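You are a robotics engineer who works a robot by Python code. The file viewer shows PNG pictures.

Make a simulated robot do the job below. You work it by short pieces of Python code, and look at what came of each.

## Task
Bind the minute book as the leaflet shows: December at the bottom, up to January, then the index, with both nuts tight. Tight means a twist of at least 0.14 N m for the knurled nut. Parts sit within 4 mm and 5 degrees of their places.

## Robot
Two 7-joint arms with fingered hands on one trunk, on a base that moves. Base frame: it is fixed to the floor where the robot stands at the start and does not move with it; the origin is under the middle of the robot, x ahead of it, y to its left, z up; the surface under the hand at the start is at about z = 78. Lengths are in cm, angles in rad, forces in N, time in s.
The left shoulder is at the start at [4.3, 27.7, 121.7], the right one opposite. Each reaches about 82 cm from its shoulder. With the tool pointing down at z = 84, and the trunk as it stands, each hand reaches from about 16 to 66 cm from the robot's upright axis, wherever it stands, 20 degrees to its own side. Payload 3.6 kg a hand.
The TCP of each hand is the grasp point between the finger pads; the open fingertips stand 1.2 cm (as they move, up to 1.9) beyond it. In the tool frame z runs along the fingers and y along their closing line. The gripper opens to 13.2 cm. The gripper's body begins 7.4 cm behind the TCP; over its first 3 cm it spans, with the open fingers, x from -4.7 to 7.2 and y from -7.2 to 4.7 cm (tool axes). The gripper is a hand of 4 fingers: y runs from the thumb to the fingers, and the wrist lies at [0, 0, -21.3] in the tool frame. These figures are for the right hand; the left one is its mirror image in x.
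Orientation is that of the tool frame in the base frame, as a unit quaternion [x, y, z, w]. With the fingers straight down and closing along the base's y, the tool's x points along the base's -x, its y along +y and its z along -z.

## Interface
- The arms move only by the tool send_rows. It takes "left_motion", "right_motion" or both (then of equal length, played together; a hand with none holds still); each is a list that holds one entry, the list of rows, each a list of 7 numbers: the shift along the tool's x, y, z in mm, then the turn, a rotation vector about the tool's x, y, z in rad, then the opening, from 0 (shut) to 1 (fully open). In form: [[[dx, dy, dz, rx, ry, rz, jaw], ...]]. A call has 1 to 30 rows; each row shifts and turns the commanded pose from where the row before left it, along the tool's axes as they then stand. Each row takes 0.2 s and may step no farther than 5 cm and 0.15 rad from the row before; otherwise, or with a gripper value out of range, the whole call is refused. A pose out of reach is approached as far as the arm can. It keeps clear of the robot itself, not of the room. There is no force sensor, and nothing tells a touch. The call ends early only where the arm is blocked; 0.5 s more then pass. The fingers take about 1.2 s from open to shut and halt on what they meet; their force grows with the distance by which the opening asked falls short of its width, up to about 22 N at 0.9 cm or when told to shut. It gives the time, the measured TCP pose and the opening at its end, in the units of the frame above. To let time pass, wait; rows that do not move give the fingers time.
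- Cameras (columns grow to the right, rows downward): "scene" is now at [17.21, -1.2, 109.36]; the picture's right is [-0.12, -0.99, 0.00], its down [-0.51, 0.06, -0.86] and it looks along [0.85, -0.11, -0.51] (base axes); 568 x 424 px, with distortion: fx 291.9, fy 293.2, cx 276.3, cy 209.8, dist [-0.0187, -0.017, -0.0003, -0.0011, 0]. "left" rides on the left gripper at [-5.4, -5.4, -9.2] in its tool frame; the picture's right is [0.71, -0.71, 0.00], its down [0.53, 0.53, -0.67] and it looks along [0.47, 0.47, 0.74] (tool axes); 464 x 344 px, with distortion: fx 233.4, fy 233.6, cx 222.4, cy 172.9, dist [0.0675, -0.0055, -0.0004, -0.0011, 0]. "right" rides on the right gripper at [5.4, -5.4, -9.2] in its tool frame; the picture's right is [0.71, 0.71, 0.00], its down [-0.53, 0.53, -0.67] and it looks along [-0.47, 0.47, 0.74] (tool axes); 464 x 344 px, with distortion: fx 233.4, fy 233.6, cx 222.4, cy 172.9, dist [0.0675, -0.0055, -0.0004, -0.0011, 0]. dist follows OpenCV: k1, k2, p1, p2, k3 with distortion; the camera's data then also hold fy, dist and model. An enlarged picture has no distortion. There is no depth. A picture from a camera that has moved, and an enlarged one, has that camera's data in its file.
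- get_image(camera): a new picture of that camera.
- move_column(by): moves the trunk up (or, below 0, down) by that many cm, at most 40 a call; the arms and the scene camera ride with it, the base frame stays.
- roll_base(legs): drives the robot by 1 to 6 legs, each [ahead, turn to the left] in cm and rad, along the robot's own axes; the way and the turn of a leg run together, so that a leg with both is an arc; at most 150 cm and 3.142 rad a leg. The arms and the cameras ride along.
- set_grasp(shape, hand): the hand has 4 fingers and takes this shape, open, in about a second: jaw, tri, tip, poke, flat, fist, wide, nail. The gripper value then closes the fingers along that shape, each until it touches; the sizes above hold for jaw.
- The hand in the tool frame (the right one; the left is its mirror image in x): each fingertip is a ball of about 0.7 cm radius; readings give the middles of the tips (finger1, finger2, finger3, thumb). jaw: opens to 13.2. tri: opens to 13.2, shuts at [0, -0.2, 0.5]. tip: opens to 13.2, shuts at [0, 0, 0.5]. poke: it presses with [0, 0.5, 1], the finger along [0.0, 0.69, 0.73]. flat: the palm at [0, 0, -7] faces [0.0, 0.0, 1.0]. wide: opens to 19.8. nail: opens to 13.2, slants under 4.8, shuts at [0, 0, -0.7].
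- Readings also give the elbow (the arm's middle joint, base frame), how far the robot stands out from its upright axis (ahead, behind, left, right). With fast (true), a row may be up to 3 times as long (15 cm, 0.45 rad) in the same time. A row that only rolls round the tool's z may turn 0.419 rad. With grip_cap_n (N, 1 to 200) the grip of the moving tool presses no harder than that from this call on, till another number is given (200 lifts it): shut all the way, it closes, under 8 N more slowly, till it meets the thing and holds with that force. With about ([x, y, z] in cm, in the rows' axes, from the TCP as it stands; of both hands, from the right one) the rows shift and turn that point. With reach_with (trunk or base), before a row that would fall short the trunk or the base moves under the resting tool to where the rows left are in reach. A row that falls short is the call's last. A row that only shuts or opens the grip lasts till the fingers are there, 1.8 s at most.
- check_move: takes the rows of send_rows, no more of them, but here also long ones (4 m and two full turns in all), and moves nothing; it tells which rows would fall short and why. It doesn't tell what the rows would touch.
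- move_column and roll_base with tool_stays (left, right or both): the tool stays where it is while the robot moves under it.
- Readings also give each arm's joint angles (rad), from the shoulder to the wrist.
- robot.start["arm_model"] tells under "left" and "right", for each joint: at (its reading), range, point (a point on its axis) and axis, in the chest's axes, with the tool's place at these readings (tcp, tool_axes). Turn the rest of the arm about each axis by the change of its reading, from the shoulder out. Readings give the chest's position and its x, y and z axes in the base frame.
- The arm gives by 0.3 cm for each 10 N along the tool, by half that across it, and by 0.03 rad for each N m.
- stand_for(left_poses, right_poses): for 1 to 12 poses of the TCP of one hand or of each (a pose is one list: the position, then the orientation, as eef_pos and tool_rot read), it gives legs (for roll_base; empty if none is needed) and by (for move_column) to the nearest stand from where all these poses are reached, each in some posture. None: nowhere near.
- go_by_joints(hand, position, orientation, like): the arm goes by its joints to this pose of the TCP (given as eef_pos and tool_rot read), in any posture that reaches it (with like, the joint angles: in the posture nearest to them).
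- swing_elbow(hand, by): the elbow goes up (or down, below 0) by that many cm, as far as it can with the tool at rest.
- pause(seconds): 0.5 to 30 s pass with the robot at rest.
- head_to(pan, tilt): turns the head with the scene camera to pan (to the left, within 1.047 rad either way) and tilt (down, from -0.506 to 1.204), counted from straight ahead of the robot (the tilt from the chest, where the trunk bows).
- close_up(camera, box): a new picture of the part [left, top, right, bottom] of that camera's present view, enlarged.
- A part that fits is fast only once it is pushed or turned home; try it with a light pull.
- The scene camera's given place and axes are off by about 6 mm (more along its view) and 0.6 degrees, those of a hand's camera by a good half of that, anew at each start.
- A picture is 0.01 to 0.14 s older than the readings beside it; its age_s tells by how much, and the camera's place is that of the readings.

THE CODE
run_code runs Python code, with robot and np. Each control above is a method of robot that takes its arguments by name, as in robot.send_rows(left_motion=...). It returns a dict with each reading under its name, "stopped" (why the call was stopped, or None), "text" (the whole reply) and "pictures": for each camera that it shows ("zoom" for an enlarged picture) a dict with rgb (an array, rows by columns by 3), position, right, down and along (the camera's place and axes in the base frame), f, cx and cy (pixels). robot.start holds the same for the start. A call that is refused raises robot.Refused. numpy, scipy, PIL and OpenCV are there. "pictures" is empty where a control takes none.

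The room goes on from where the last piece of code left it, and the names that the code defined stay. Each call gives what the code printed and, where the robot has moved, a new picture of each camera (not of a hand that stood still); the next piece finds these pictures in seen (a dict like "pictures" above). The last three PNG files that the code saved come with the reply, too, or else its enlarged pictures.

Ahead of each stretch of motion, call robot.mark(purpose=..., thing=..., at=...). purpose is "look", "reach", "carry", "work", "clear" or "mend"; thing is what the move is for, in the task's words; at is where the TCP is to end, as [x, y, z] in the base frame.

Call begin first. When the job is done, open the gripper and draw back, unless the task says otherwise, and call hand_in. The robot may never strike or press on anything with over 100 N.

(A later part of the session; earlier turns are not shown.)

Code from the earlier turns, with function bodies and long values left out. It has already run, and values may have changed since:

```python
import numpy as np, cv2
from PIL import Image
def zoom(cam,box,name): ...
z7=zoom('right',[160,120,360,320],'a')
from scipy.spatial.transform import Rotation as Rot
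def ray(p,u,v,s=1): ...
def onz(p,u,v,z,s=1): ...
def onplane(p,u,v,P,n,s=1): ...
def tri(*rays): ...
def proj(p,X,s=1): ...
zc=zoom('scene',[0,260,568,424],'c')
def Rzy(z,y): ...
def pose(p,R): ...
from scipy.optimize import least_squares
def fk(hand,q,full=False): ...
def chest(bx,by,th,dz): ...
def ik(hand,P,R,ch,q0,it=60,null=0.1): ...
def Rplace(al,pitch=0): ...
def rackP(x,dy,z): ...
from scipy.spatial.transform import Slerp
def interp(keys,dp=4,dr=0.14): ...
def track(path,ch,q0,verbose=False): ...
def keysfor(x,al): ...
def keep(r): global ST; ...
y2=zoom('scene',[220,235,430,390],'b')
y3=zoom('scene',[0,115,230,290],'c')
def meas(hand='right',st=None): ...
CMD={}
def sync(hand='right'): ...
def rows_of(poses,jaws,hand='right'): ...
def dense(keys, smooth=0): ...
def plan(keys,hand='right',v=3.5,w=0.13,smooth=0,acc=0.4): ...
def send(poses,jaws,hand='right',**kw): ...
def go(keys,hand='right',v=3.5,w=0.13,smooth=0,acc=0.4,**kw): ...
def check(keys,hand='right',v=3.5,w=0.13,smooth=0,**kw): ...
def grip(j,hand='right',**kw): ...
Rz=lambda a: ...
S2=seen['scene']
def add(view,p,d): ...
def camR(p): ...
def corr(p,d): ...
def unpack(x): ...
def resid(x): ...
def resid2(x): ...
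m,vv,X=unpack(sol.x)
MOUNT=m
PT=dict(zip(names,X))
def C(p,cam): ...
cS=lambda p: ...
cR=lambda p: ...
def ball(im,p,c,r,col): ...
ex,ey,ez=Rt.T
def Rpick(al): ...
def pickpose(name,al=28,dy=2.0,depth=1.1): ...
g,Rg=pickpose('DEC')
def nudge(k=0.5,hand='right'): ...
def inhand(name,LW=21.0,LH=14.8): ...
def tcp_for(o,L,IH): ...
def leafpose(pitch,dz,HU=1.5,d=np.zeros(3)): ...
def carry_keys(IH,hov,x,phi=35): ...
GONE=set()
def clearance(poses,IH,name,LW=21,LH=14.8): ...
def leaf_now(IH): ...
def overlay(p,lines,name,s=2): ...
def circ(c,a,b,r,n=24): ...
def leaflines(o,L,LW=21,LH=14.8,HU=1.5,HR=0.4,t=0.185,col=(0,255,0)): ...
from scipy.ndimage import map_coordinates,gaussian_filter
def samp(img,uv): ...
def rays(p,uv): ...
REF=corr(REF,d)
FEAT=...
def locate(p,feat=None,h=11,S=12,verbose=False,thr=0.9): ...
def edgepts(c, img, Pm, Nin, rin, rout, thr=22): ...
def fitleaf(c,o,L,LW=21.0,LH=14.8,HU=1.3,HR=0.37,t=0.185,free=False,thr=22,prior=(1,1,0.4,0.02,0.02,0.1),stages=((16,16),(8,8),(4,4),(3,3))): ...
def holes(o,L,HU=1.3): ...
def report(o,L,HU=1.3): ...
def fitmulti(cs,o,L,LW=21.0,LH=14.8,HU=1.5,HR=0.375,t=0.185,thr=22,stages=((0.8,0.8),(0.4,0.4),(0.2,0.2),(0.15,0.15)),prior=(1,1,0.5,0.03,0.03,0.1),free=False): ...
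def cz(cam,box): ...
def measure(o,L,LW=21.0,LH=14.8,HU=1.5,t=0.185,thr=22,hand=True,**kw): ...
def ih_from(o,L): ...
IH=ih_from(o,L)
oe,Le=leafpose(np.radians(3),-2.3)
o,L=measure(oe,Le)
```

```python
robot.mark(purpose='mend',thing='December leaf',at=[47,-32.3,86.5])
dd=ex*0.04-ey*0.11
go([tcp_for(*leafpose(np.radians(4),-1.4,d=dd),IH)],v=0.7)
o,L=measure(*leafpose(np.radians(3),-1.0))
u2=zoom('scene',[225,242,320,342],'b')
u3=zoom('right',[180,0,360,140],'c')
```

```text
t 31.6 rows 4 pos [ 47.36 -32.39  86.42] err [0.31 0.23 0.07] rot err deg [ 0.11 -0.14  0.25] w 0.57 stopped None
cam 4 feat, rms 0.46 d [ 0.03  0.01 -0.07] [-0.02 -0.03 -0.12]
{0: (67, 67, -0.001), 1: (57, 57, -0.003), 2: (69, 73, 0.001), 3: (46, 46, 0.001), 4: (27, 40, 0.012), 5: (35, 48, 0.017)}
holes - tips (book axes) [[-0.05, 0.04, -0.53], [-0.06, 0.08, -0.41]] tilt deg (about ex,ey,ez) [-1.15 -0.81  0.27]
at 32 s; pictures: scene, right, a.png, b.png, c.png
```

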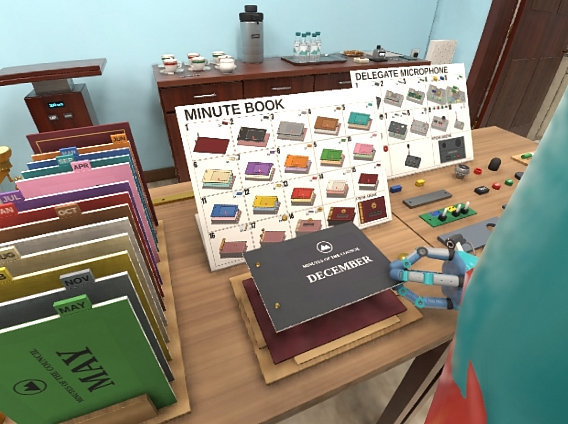

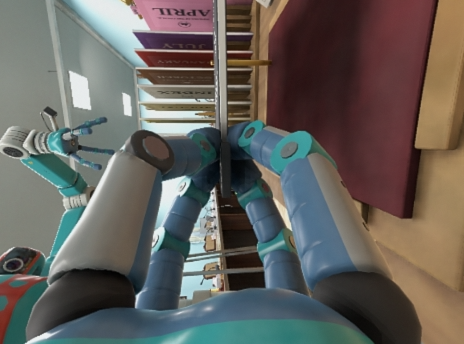

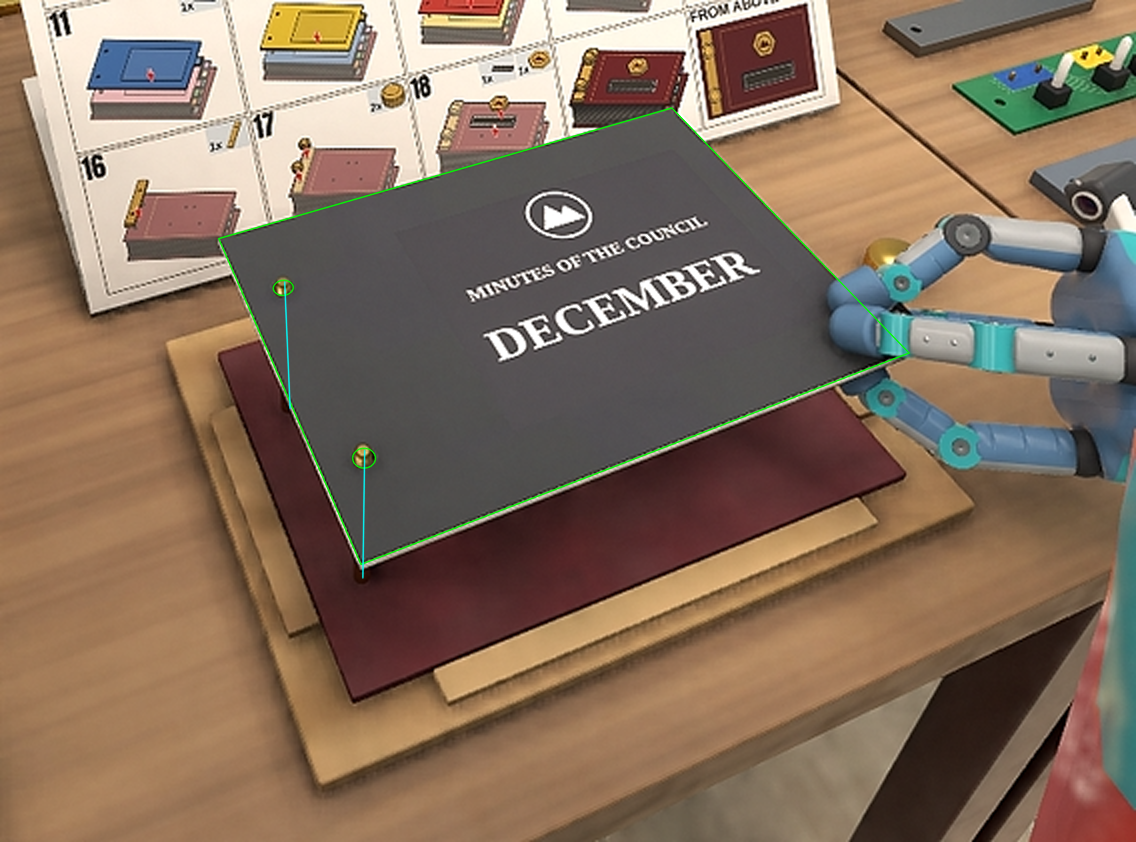

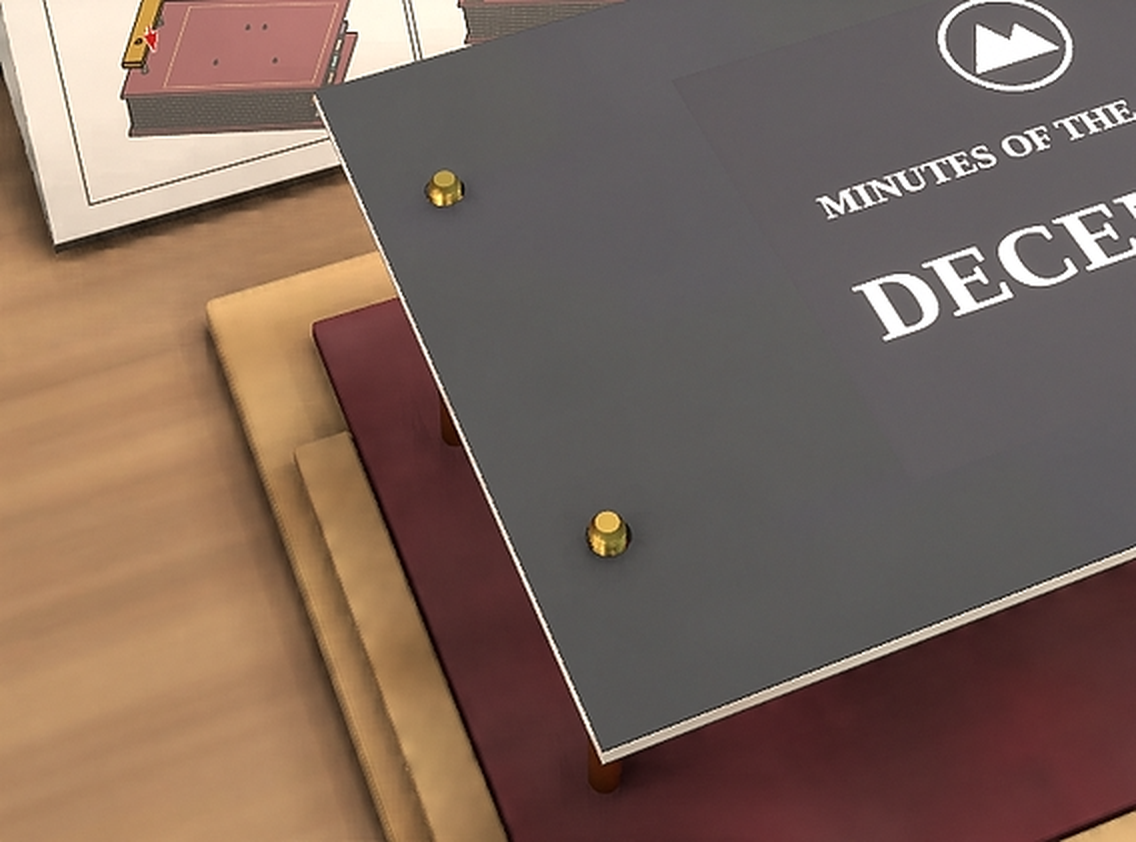

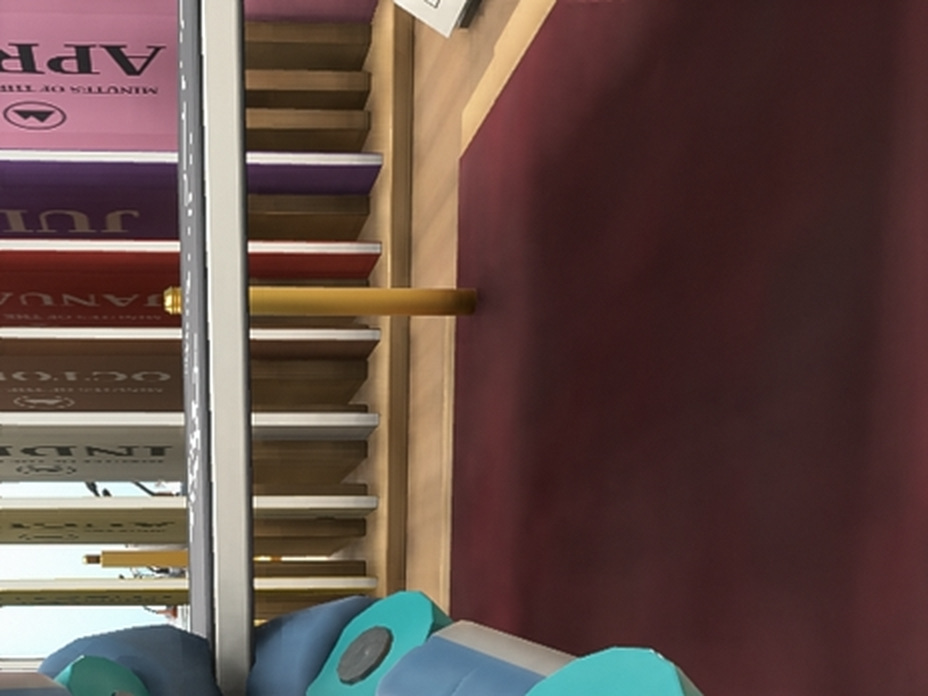

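```python
def crop(p,X,half,s,name=None):
    u=proj(p,X)[0];x0,y0=int(u[0])-half,int(u[1])-half
    q=dict(p);q['rgb']=p['rgb'][max(y0,0):y0+2*half,max(x0,0):x0+2*half];q['cx']=p['cx']-max(x0,0);q['cy']=p['cy']-max(y0,0)
    return q
def big(p,s): return cv2.resize(p['rgb'],None,fx=s,fy=s,interpolation=cv2.INTER_CUBIC)
h1=cz('scene',[222,250,316,320])
cc=C(h1,'S')
A=[crop(cc,PT[f'post {a} tip'],30,8) for a in('near','far')]
Image.fromarray(np.hstack([big(a,9) for a in A])).save('a.png')
h2=zoom('right',[190,30,267,87],'b')
h3=zoom('right',[190,100,267,157],'c')
print(cc['f'],cc['position'])
```

```text
1754.5 [ 27.96  -3.1  119.96]
at 32 s; pictures: a.png, b.png, c.png
```

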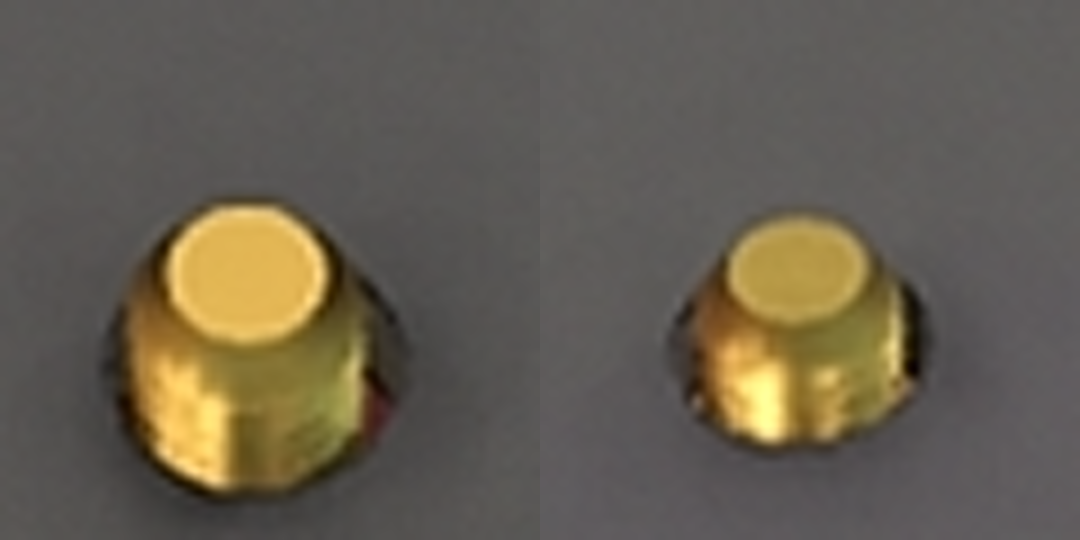

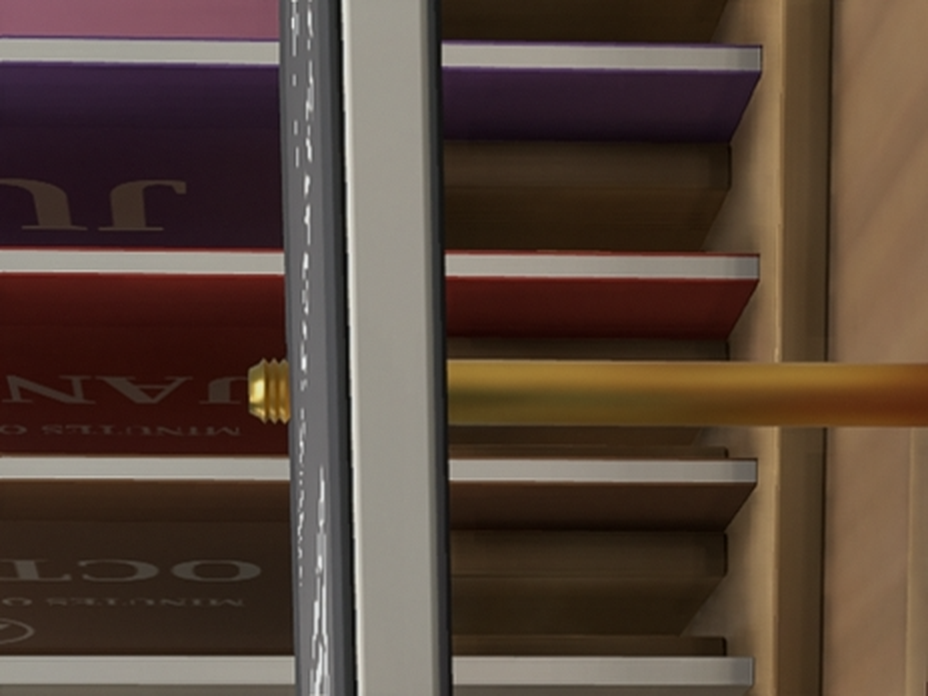

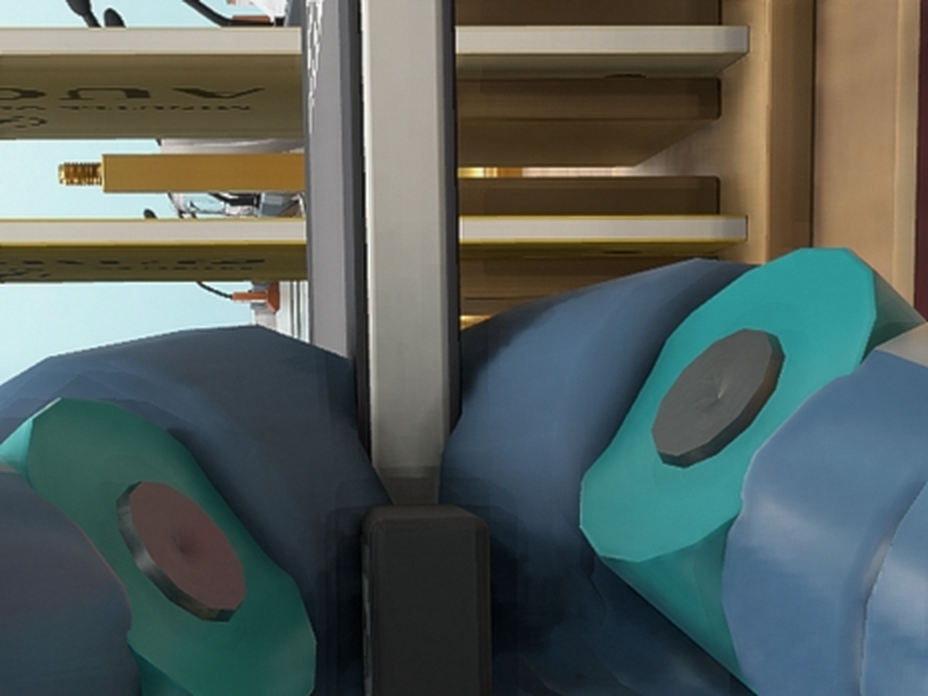

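```python
dREF=np.r_[camR(y2).T@(REF['position']-y2['position']),Rot.from_matrix(camR(y2).T@camR(REF)).as_rotvec()]
REF3=corr(y3,dREF)
BL,e=tri(ray(REF3,1042,733,2),ray(corr(zc,MOUNT['S']+vv['S0']),552,403,2),ray(corr(z7,MOUNT['R']+vv['R0']),322,172,2));print(BL,e)
nl=np.cross(PT['leaflet TL']-BL,ey);nl/=np.linalg.norm(nl)
FEAT=[(r_,X,ez) for r_,X in FEAT[:9]]+[(REF3,onplane(REF3,*uv,BL,nl,2),nl) for uv in [(1042,728),(1044,568),(1006,404),(1097,600),(1060,700),(1052,440)]]+[(REF,onplane(REF,*uv,BL,nl,2),nl) for uv in [(192,97),(40,85)]]
def hp(img):
    g=img.astype(np.float32);return (gaussian_filter(g,(0.7,0.7,0))-gaussian_filter(g,(3,3,0)))
def locate(p,feat=None,h=11,S=10,verbose=False,thr=0.85):
    c0=C(p,'S');img=hp(p['rgb']);obs=[];H=h+8
    for fi,(ref,X,n) in enumerate(feat or FEAT):
        uc=proj(c0,X)[0];u0=uc.round().astype(int)
        if min(u0)<h+S or u0[0]>=img.shape[1]-h-S or u0[1]>=img.shape[0]-h-S:continue
        gy,gx=np.mgrid[-H:H+1,-H:H+1]
        D=rays(c0,np.stack([uc[0]+gx,uc[1]+gy],-1));P=c0['position']+D*(((X-c0['position'])@n)/(D@n))[...,None]
        T=hp(samp(ref['rgb'].astype(np.float32),proj(ref,P.reshape(-1,3)).reshape(2*H+1,2*H+1,2)))[8:-8,8:-8].copy()
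        W=img[u0[1]-h-S:u0[1]+h+S+1,u0[0]-h-S:u0[0]+h+S+1].copy()
        M=cv2.matchTemplate(W,T,cv2.TM_CCOEFF_NORMED);j,i=np.unravel_index(M.argmax(),M.shape)
        if M.max()<thr or min(i,j)<1 or max(i,j)>2*S-1:continue
        A=np.array([[x*x,y*y,x*y,x,y,1] for y in(-1,0,1) for x in(-1,0,1)],float);k=np.linalg.lstsq(A,M[j-1:j+2,i-1:i+2].ravel(),rcond=None)[0]
        sub=np.clip(np.linalg.solve([[2*k[0],k[2]],[k[2],2*k[1]]],-k[3:5]),-1,1)
        obs.append((X,u0+[i-S,j-S]+sub,fi))
    f=lambda d:np.r_[np.concatenate([(proj(corr(c0,d),X)[0]-u)/0.2 for X,u,_ in obs]),d/[.12,.12,.12,.002,.002,.002]]
    s=least_squares(f,np.zeros(6),loss='soft_l1');s=least_squares(f,s.x,loss='cauchy',f_scale=1.5);rr=f(s.x)[:-6]*0.2
    if verbose:print('cam',[o[2] for o in obs],'rms',rr.std().round(2),'pos',corr(c0,s.x)['position'],'worst',obs[np.abs(rr).argmax()//2][2],np.abs(rr).max().round(2))
    return s.x
for a in('near','far'):
    k=f'post {a} tip';d=PT[k]-REF['position'];PT[k]=PT[k]+d*0.115/d[2];PT[f'post {a} base'][:2]=PT[k][:2];print(PT[k])
POST=(PT['post near tip']+PT['post far tip'])/2
o,L=measure(o,L)
```

```text
[66.99 -8.13 78.3 ] [0.06, 0.11, 0.05]
[ 49.76 -13.62  86.71]
[ 57.73 -14.03  86.7 ]
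cam [0, 1, 2, 4, 5, 6, 7, 9, 10, 12, 13, 14, 16] rms 0.11 pos [ 27.89  -3.12 119.99] worst 16 0.32
{0: (67, 67, -0.001), 1: (57, 57, -0.003), 2: (67, 73, 0.001), 3: (46, 46, 0.001), 4: (27, 40, 0.012), 5: (35, 48, 0.018)}
holes - tips (book axes) [[0.03, -0.02, -0.65], [0.05, 0.01, -0.53]] tilt deg (about ex,ey,ez) [-1.08 -0.85  0.15]
at 32 s; pictures: a.png
```

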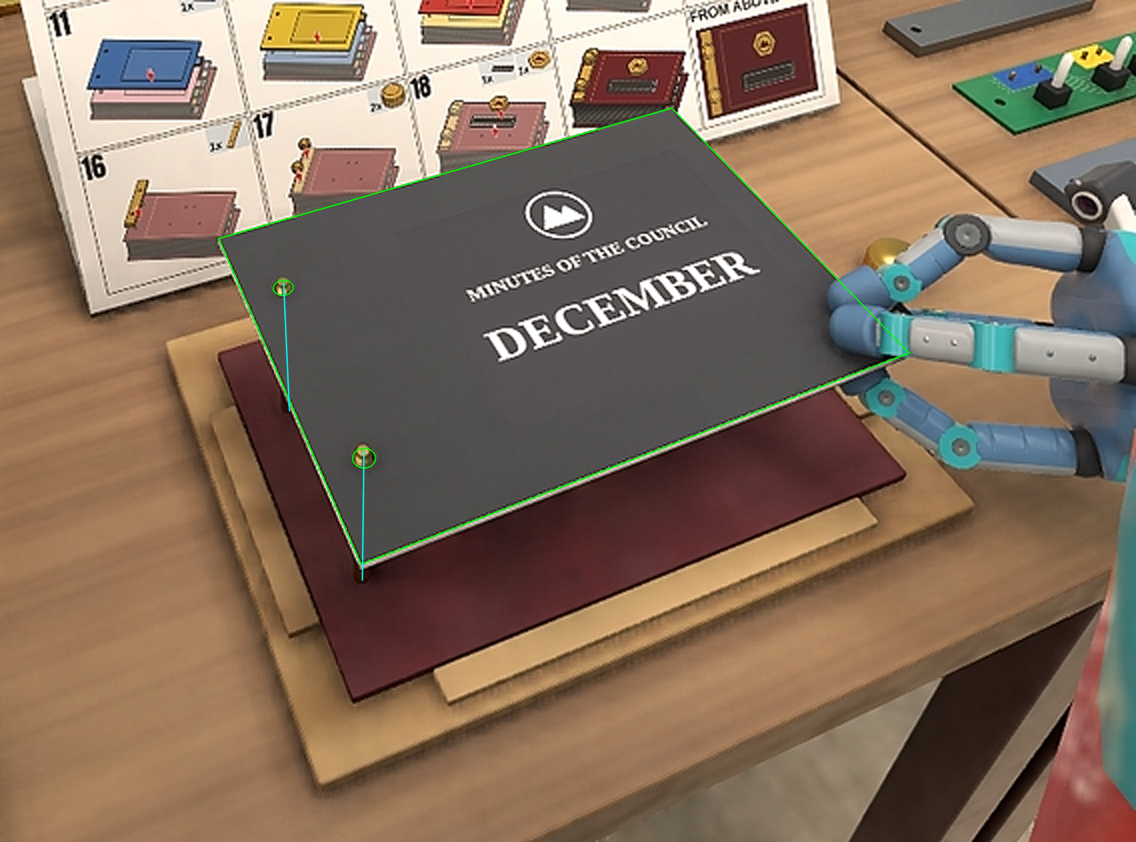

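```python
p=cz('scene',[215,195,435,395]);dS=locate(p)
zt=holes(o,L,1.5)[1][2]+0.585
for a,q,uv in (('near',A[0],(247,272)),('far',A[1],(257,269))):
    X=onz(corr(q,dS),*uv,zt,9);print(X,X-PT[f'post {a} tip']);PT[f'post {a} tip']=X
POST=(PT['post near tip']+PT['post far tip'])/2;dv=PT['post far tip']-PT['post near tip'];print(np.linalg.norm(dv),np.arctan2(dv[1],dv[0]))
report(o,L,1.5)
go([tcp_for(*leafpose(np.radians(4),-0.45),IH)],v=0.7)
o,L=measure(*leafpose(np.radians(4),-0.45))
h2=zoom('right',[190,30,267,87],'b')
```

```text
[ 49.7  -13.59  86.76] [-0.06  0.04  0.05]
[ 57.68 -14.    86.76] [-0.05  0.03  0.06]
7.991880782946293 -0.05167772306492596
holes - tips (book axes) [[0.09, -0.05, -0.7], [0.1, -0.02, -0.58]] tilt deg (about ex,ey,ez) [-1.08 -0.85  0.15]
t 32.9 rows 4 pos [ 47.14 -32.24  87.65] err [0.27 0.2  0.19] rot err deg [-0.18  0.03  0.31] w 0.56 stopped None
cam [0, 1, 2, 4, 5, 6, 7, 9, 10, 12, 13, 14, 16] rms 1.8 pos [ 27.89  -3.14 120.  ] worst 16 9.31
{0: (68, 68, -0.001), 1: (54, 54, -0.002), 2: (65, 77, -0.003), 3: (45, 46, 0.0), 4: (44, 44, 0.001), 5: (44, 48, 0.006)}
holes - tips (book axes) [[-0.06, 0.05, -0.3], [-0.05, 0.07, -0.34]] tilt deg (about ex,ey,ez) [-3.49  0.27  0.04]
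at 33 s; pictures: scene, right, a.png, b.png
```

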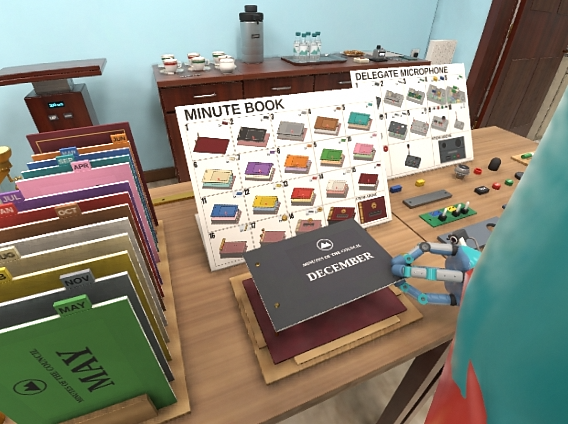

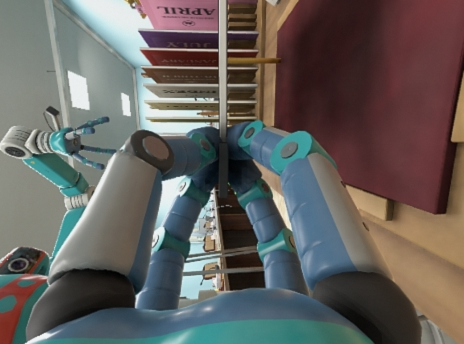

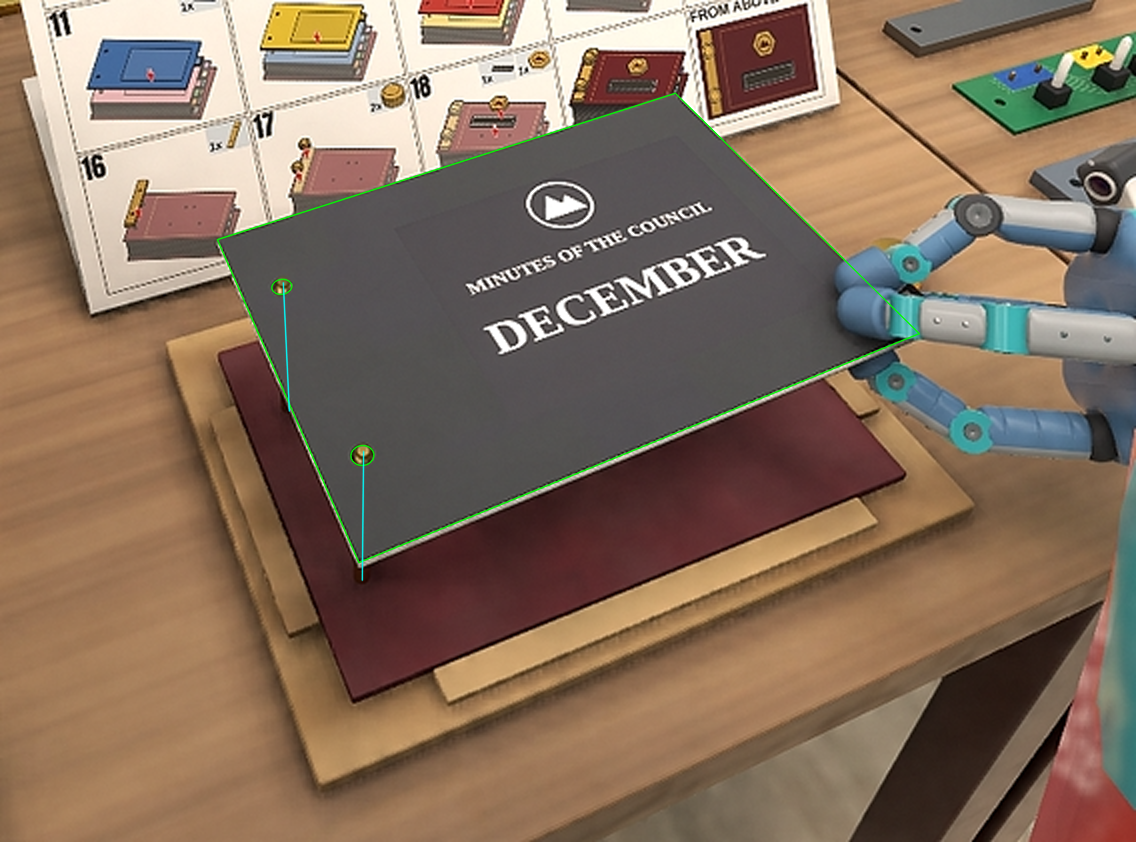

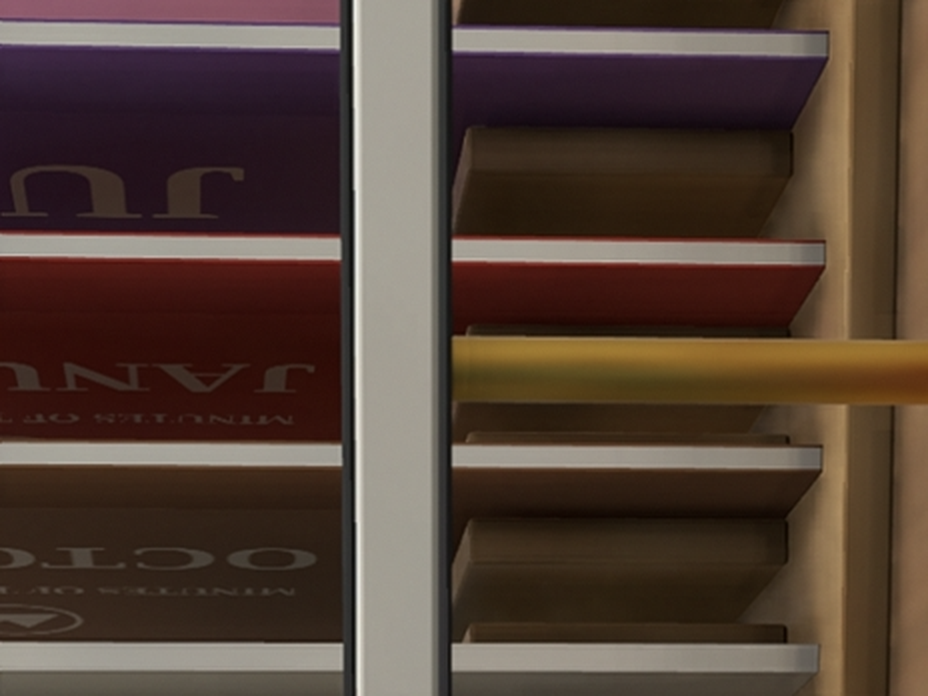

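```python
FEAT=FEAT[:16]
robot.mark(purpose='carry',thing='December leaf',at=[47,-32.3,83.5])
IH=ih_from(o,L)
go([tcp_for(*leafpose(np.radians(3.5),-0.4),IH),tcp_for(*leafpose(np.radians(3.5),-1.6),IH)],v=0.5)
o,L=measure(*leafpose(np.radians(3),-1.2))
h2=zoom('right',[190,30,267,87],'b')
```

```text
t 34.4 rows 5 pos [ 47.1  -32.39  86.3 ] err [0.19 0.11 0.14] rot err deg [0.53 0.16 0.32] w 0.56 stopped None
cam [0, 1, 2, 4, 5, 6, 7, 9, 10, 12, 13, 14] rms 0.11 pos [ 27.86  -3.12 119.98] worst 7 0.22
{0: (67, 67, -0.002), 1: (55, 57, -0.003), 2: (60, 73, -0.001), 3: (46, 46, 0.0), 4: (26, 36, -0.002), 5: (34, 46, 0.005)}
holes - tips (book axes) [[-0.06, 0.02, -0.75], [-0.06, 0.04, -0.63]] tilt deg (about ex,ey,ez) [-0.91 -0.84  0.09]
at 34 s; pictures: scene, right, a.png, b.png
```

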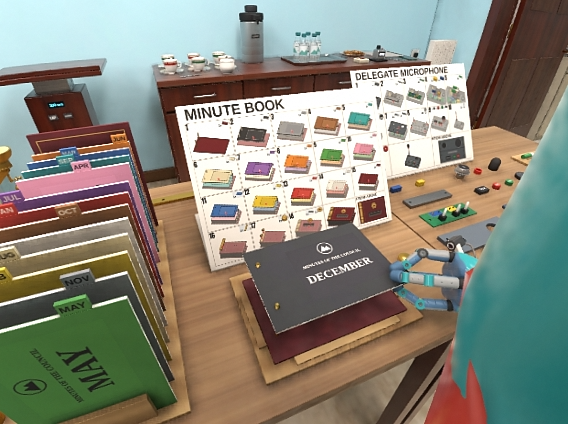

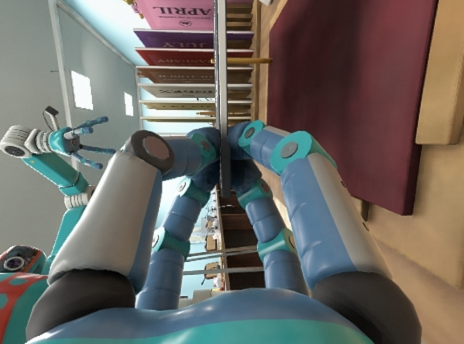

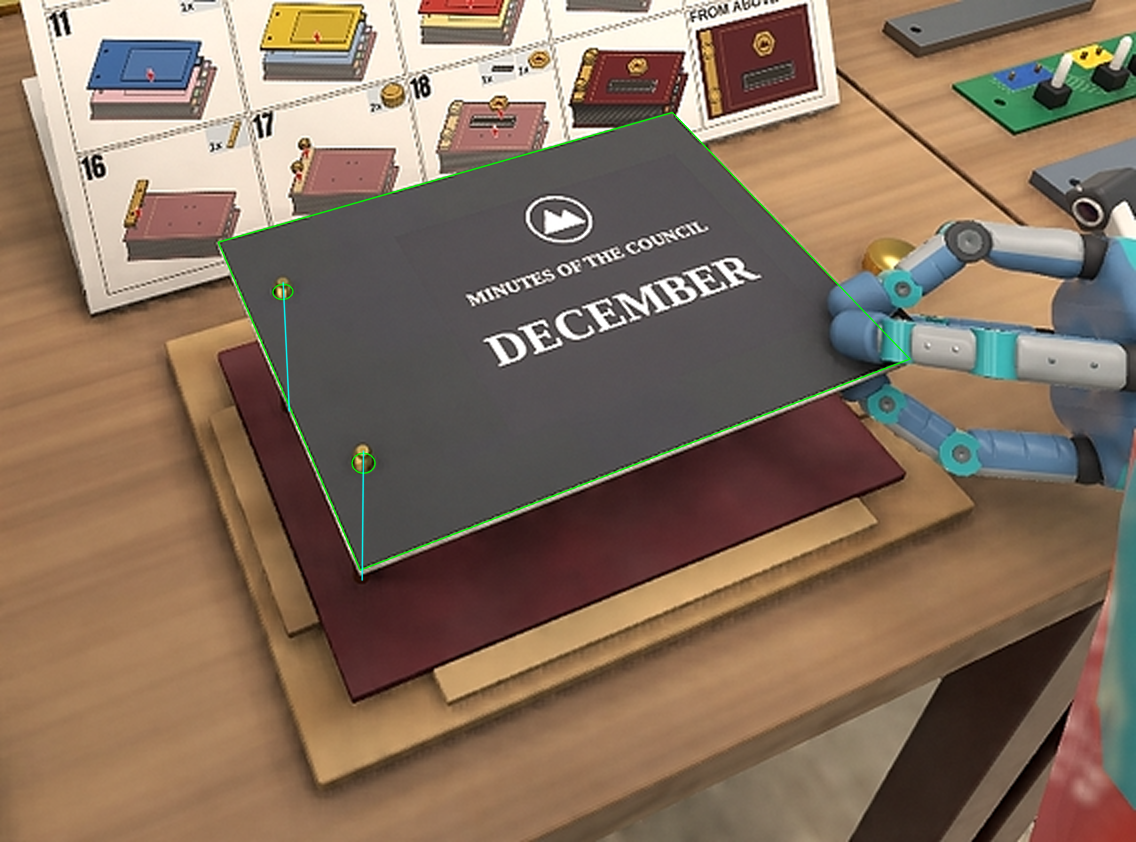

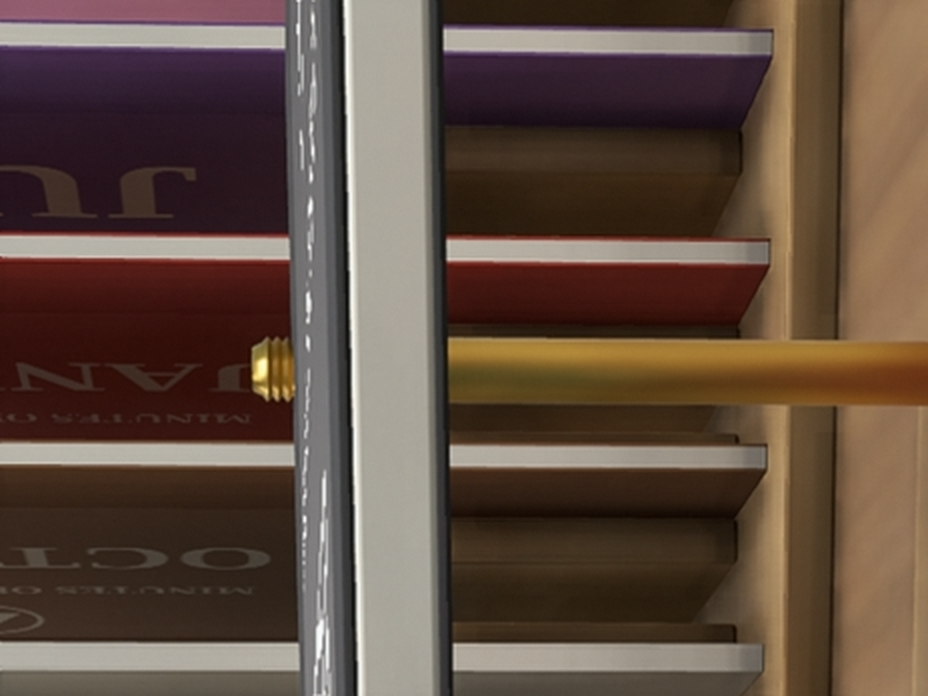

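```python
robot.mark(purpose='mend',thing='December leaf',at=[47,-32.3,86])
K=lambda pit,dz,dx=0,dy=0:tcp_for(*leafpose(np.radians(pit),dz,d=ex*dx+ey*dy),IH)
go([K(10,-1.1,0.05,0.04)],v=0.9)
o,L=measure(*leafpose(np.radians(9),-0.9))
h2=zoom('right',[190,30,267,87],'b')
```

```text
t 36.1 rows 5 pos [ 47.01 -31.88  88.94] err [0.04 0.35 0.13] rot err deg [0.06 0.06 0.17] w 0.56 stopped None
cam [0, 1, 2, 4, 5, 6, 7, 8, 9, 10, 12, 13, 14] rms 0.11 pos [ 27.88  -3.14 120.03] worst 5 0.26
{0: (67, 69, 0.001), 1: (51, 52, -0.004), 2: (74, 75, 0.001), 3: (43, 44, -0.0), 4: (27, 33, 0.007), 5: (36, 43, 0.01)}
holes - tips (book axes) [[-0.04, 0.05, -1.08], [-0.03, 0.05, -1.09]] tilt deg (about ex,ey,ez) [-9.92  0.09 -0.1 ]
at 36 s; pictures: scene, right, a.png, b.png
```

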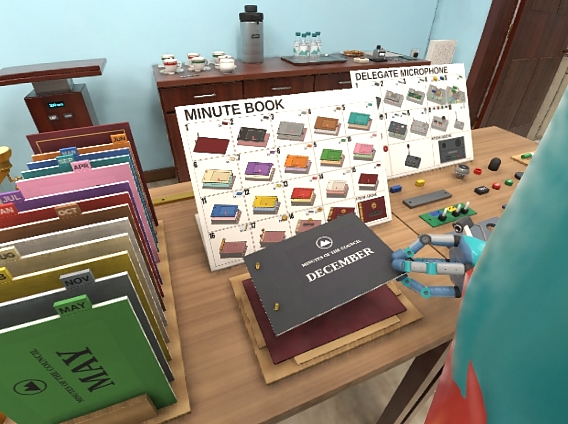

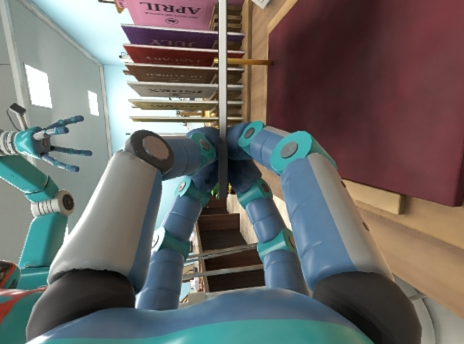

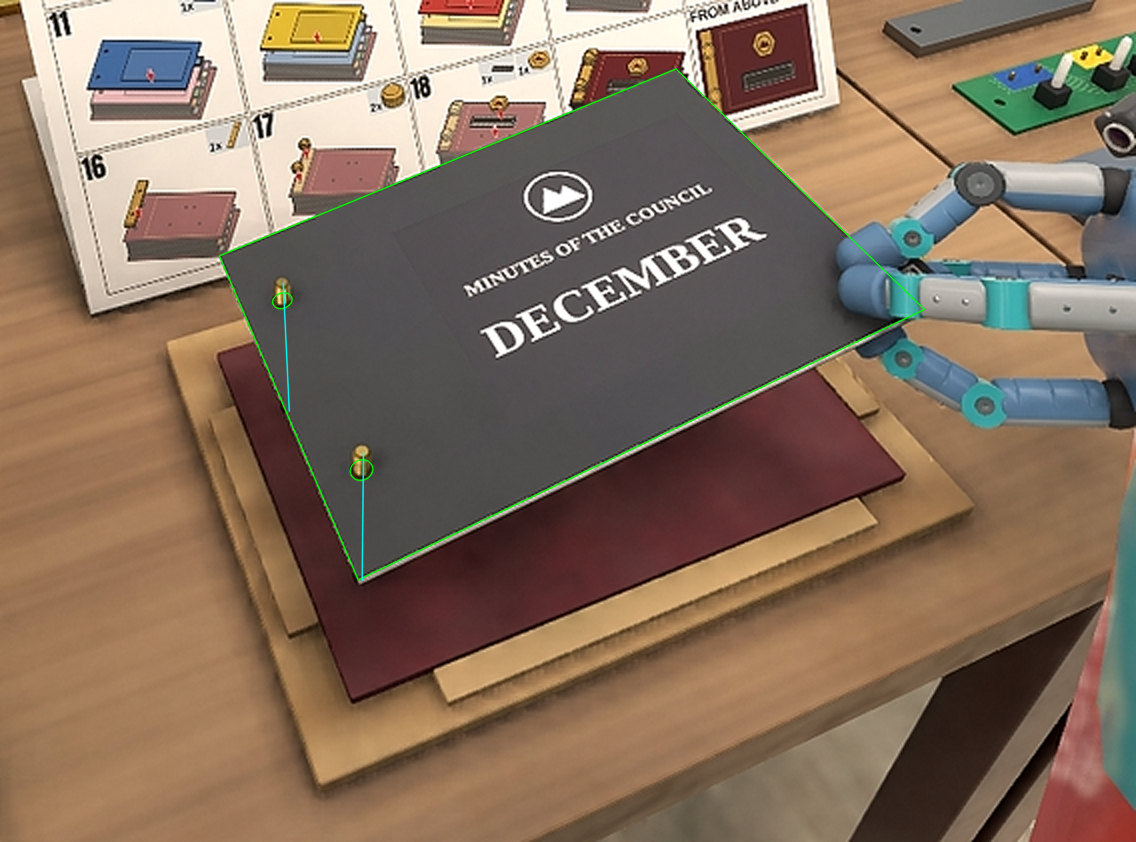

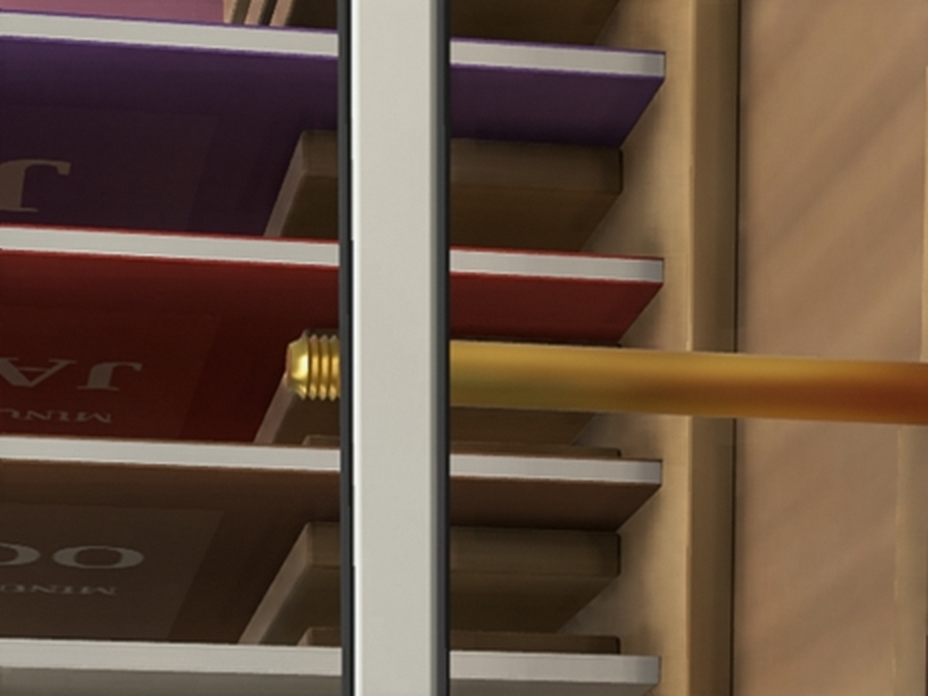

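```python
robot.mark(purpose='carry',thing='December leaf',at=[47,-32,83])
IH=ih_from(o,L)
go([K(9,-6.6,0,0.0)],v=1.3)
o,L=measure(*leafpose(np.radians(9),-6.5))
h2=zoom('scene',[330,230,480,350],'b')
```

```text
t 38.0 rows 7 pos [ 47.31 -32.13  82.98] err [ 0.28  0.2  -0.  ] rot err deg [0.02 0.14 0.01] w 0.56 stopped None
cam [0, 1, 4, 5, 6, 9, 10, 12, 13, 14, 15] rms 0.09 pos [ 27.9   -3.12 120.05] worst 1 0.17
{0: (68, 69, -0.01), 1: (55, 55, -0.002), 2: (82, 84, 0.0), 3: (44, 44, 0.0), 4: (29, 36, 0.001), 5: (36, 43, -0.0)}
holes - tips (book axes) [[0.08, 0.02, -6.53], [0.09, 0.06, -6.51]] tilt deg (about ex,ey,ez) [-8.89 -0.11  0.19]
at 38 s; pictures: scene, right, a.png, b.png
```

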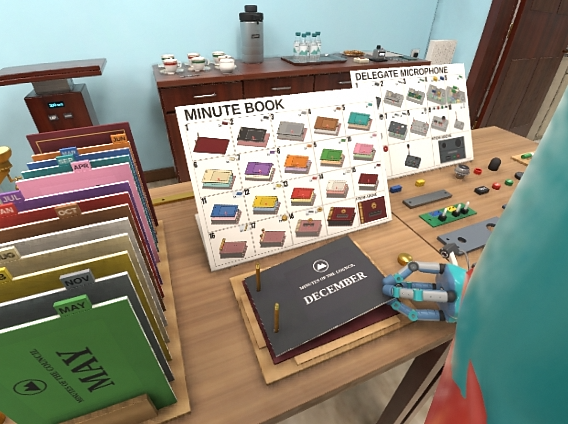

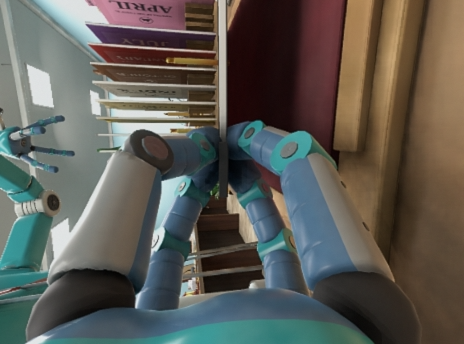

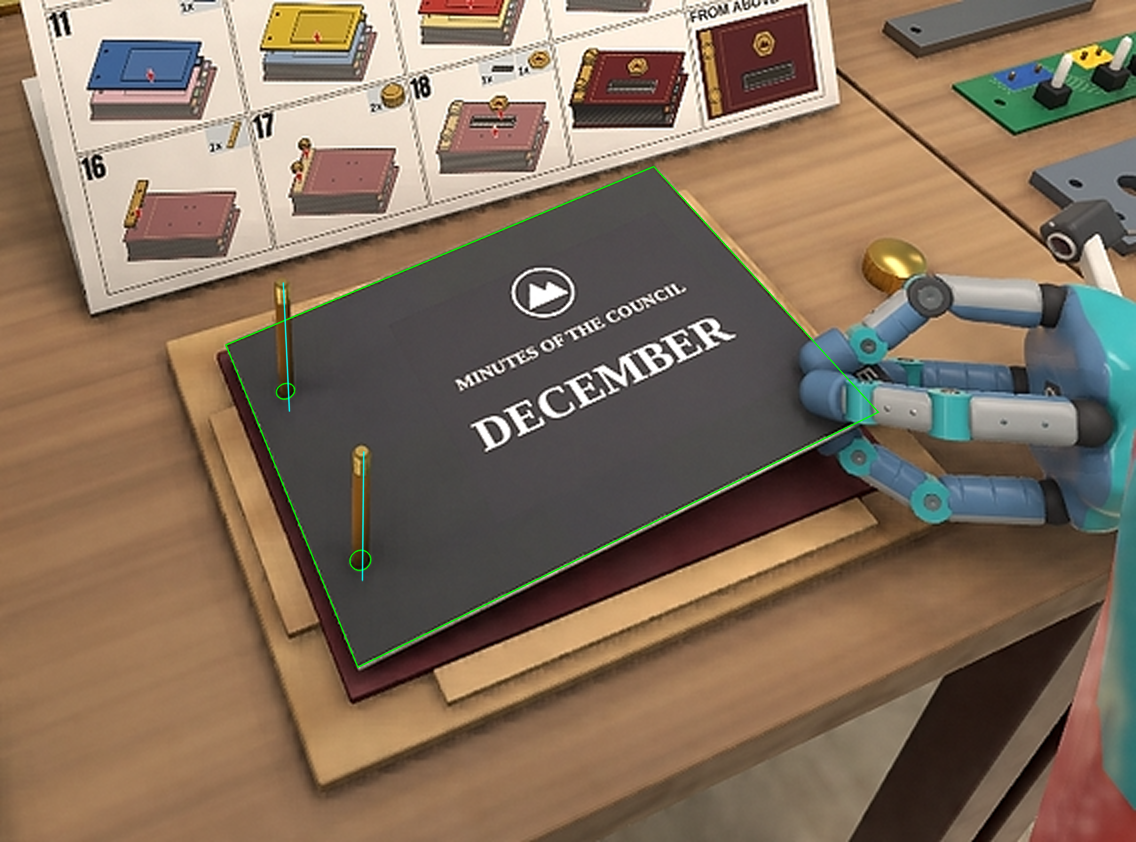

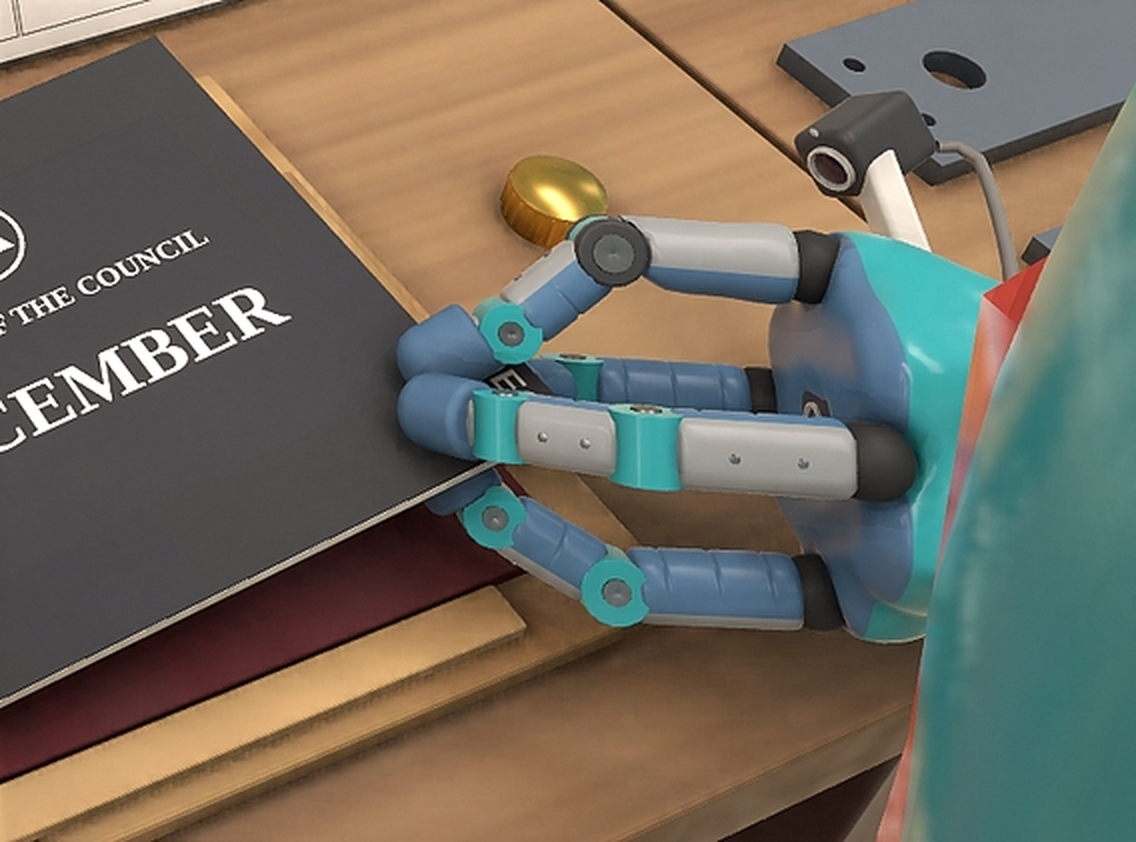

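```python
WOPEN=1.8/13.2
def release_and_reach(nxt,thing,**kw):
    global g,Rg
    p,R=CMD['right']
    back=R[:,2]*[1,1,0];back=-back/np.linalg.norm(back)
    robot.mark(purpose='clear',thing=thing,at=[float(a) for a in p+back*5])
    grip(WOPEN)
    go([(p+back*5,R)],v=1.6,acc=0.5)
    if nxt is None:return
    reach(nxt,**kw)
FULL={'DEC':'December leaf','NOV':'November leaf','OCT':'October leaf','SEP':'September leaf','AUG':'August leaf','JUL':'July leaf','JUN':'June leaf','MAY':'May leaf','APR':'April leaf','MAR':'March leaf','FEB':'February leaf','JAN':'January leaf','IDX':'index','COV':'front cover'}
def reach_keys(nxt,**kw):
    global g,Rg
    g,Rg=pickpose(nxt,**kw);p,R=CMD['right'];pre=g-Rg[:,2]*4.2
    sl=Slerp([0,1],Rot.from_matrix([R,Rg]));xm=max(53,0.4*48+0.6*g[0])
    return [(np.array([max(49,p[0]+3),-32,96.]),sl(0.15).as_matrix(),WOPEN),(np.array([xm,-14,108.]),sl(0.7).as_matrix()),(pre-Rg[:,2]*4.5,Rg),(pre,Rg)]
def reach(nxt,**kw):
    ks=reach_keys(nxt,**kw)
    robot.mark(purpose='reach',thing=FULL[nxt],at=[float(a) for a in g])
    go(ks,v=4,w=0.14,smooth=4)
release_and_reach(None,'December leaf');GONE.add('DEC')
ks=reach_keys('NOV',al=35,dy=1.8)
check(ks,v=4,w=0.14,smooth=4)
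o,L=measure(*leafpose(0,-7.45))
```

```text
t 39.1 rows 1 pos [ 47.29 -32.18  83.  ] err [0.26 0.15 0.02] rot err deg [ 0.1   0.14 -0.05] w 1.99 stopped None
t 40.5 rows 5 pos [ 44.13 -36.2   83.06] err [0.03 0.18 0.08] rot err deg [0.02 0.14 0.01] w 1.8 stopped None
18 every row is in reach
right fingertips at the last pose, as now bent (base frame): [[51.2, 1.9, 102.7], [51.2, 0.1, 101.5], [48.9, 0.3, 101.5], [49.0, 2.2, 102.7]]
cam [0, 1, 3, 4, 5, 6, 7, 8, 9, 10, 12, 13, 14, 15] rms 0.1 pos [ 27.89  -3.11 120.04] worst 1 0.26
{0: (67, 67, -0.001), 1: (60, 60, -0.009), 2: (83, 84, 0.002), 3: (47, 47, 0.001), 4: (30, 34, 0.005), 5: (34, 44, -0.001)}
holes - tips (book axes) [[-0.02, 0.06, -7.23], [-0.01, -0.03, -7.22]] tilt deg (about ex,ey,ez) [-0.01 -0.04 -0.74]
at 40 s; pictures: scene, right, a.png
```

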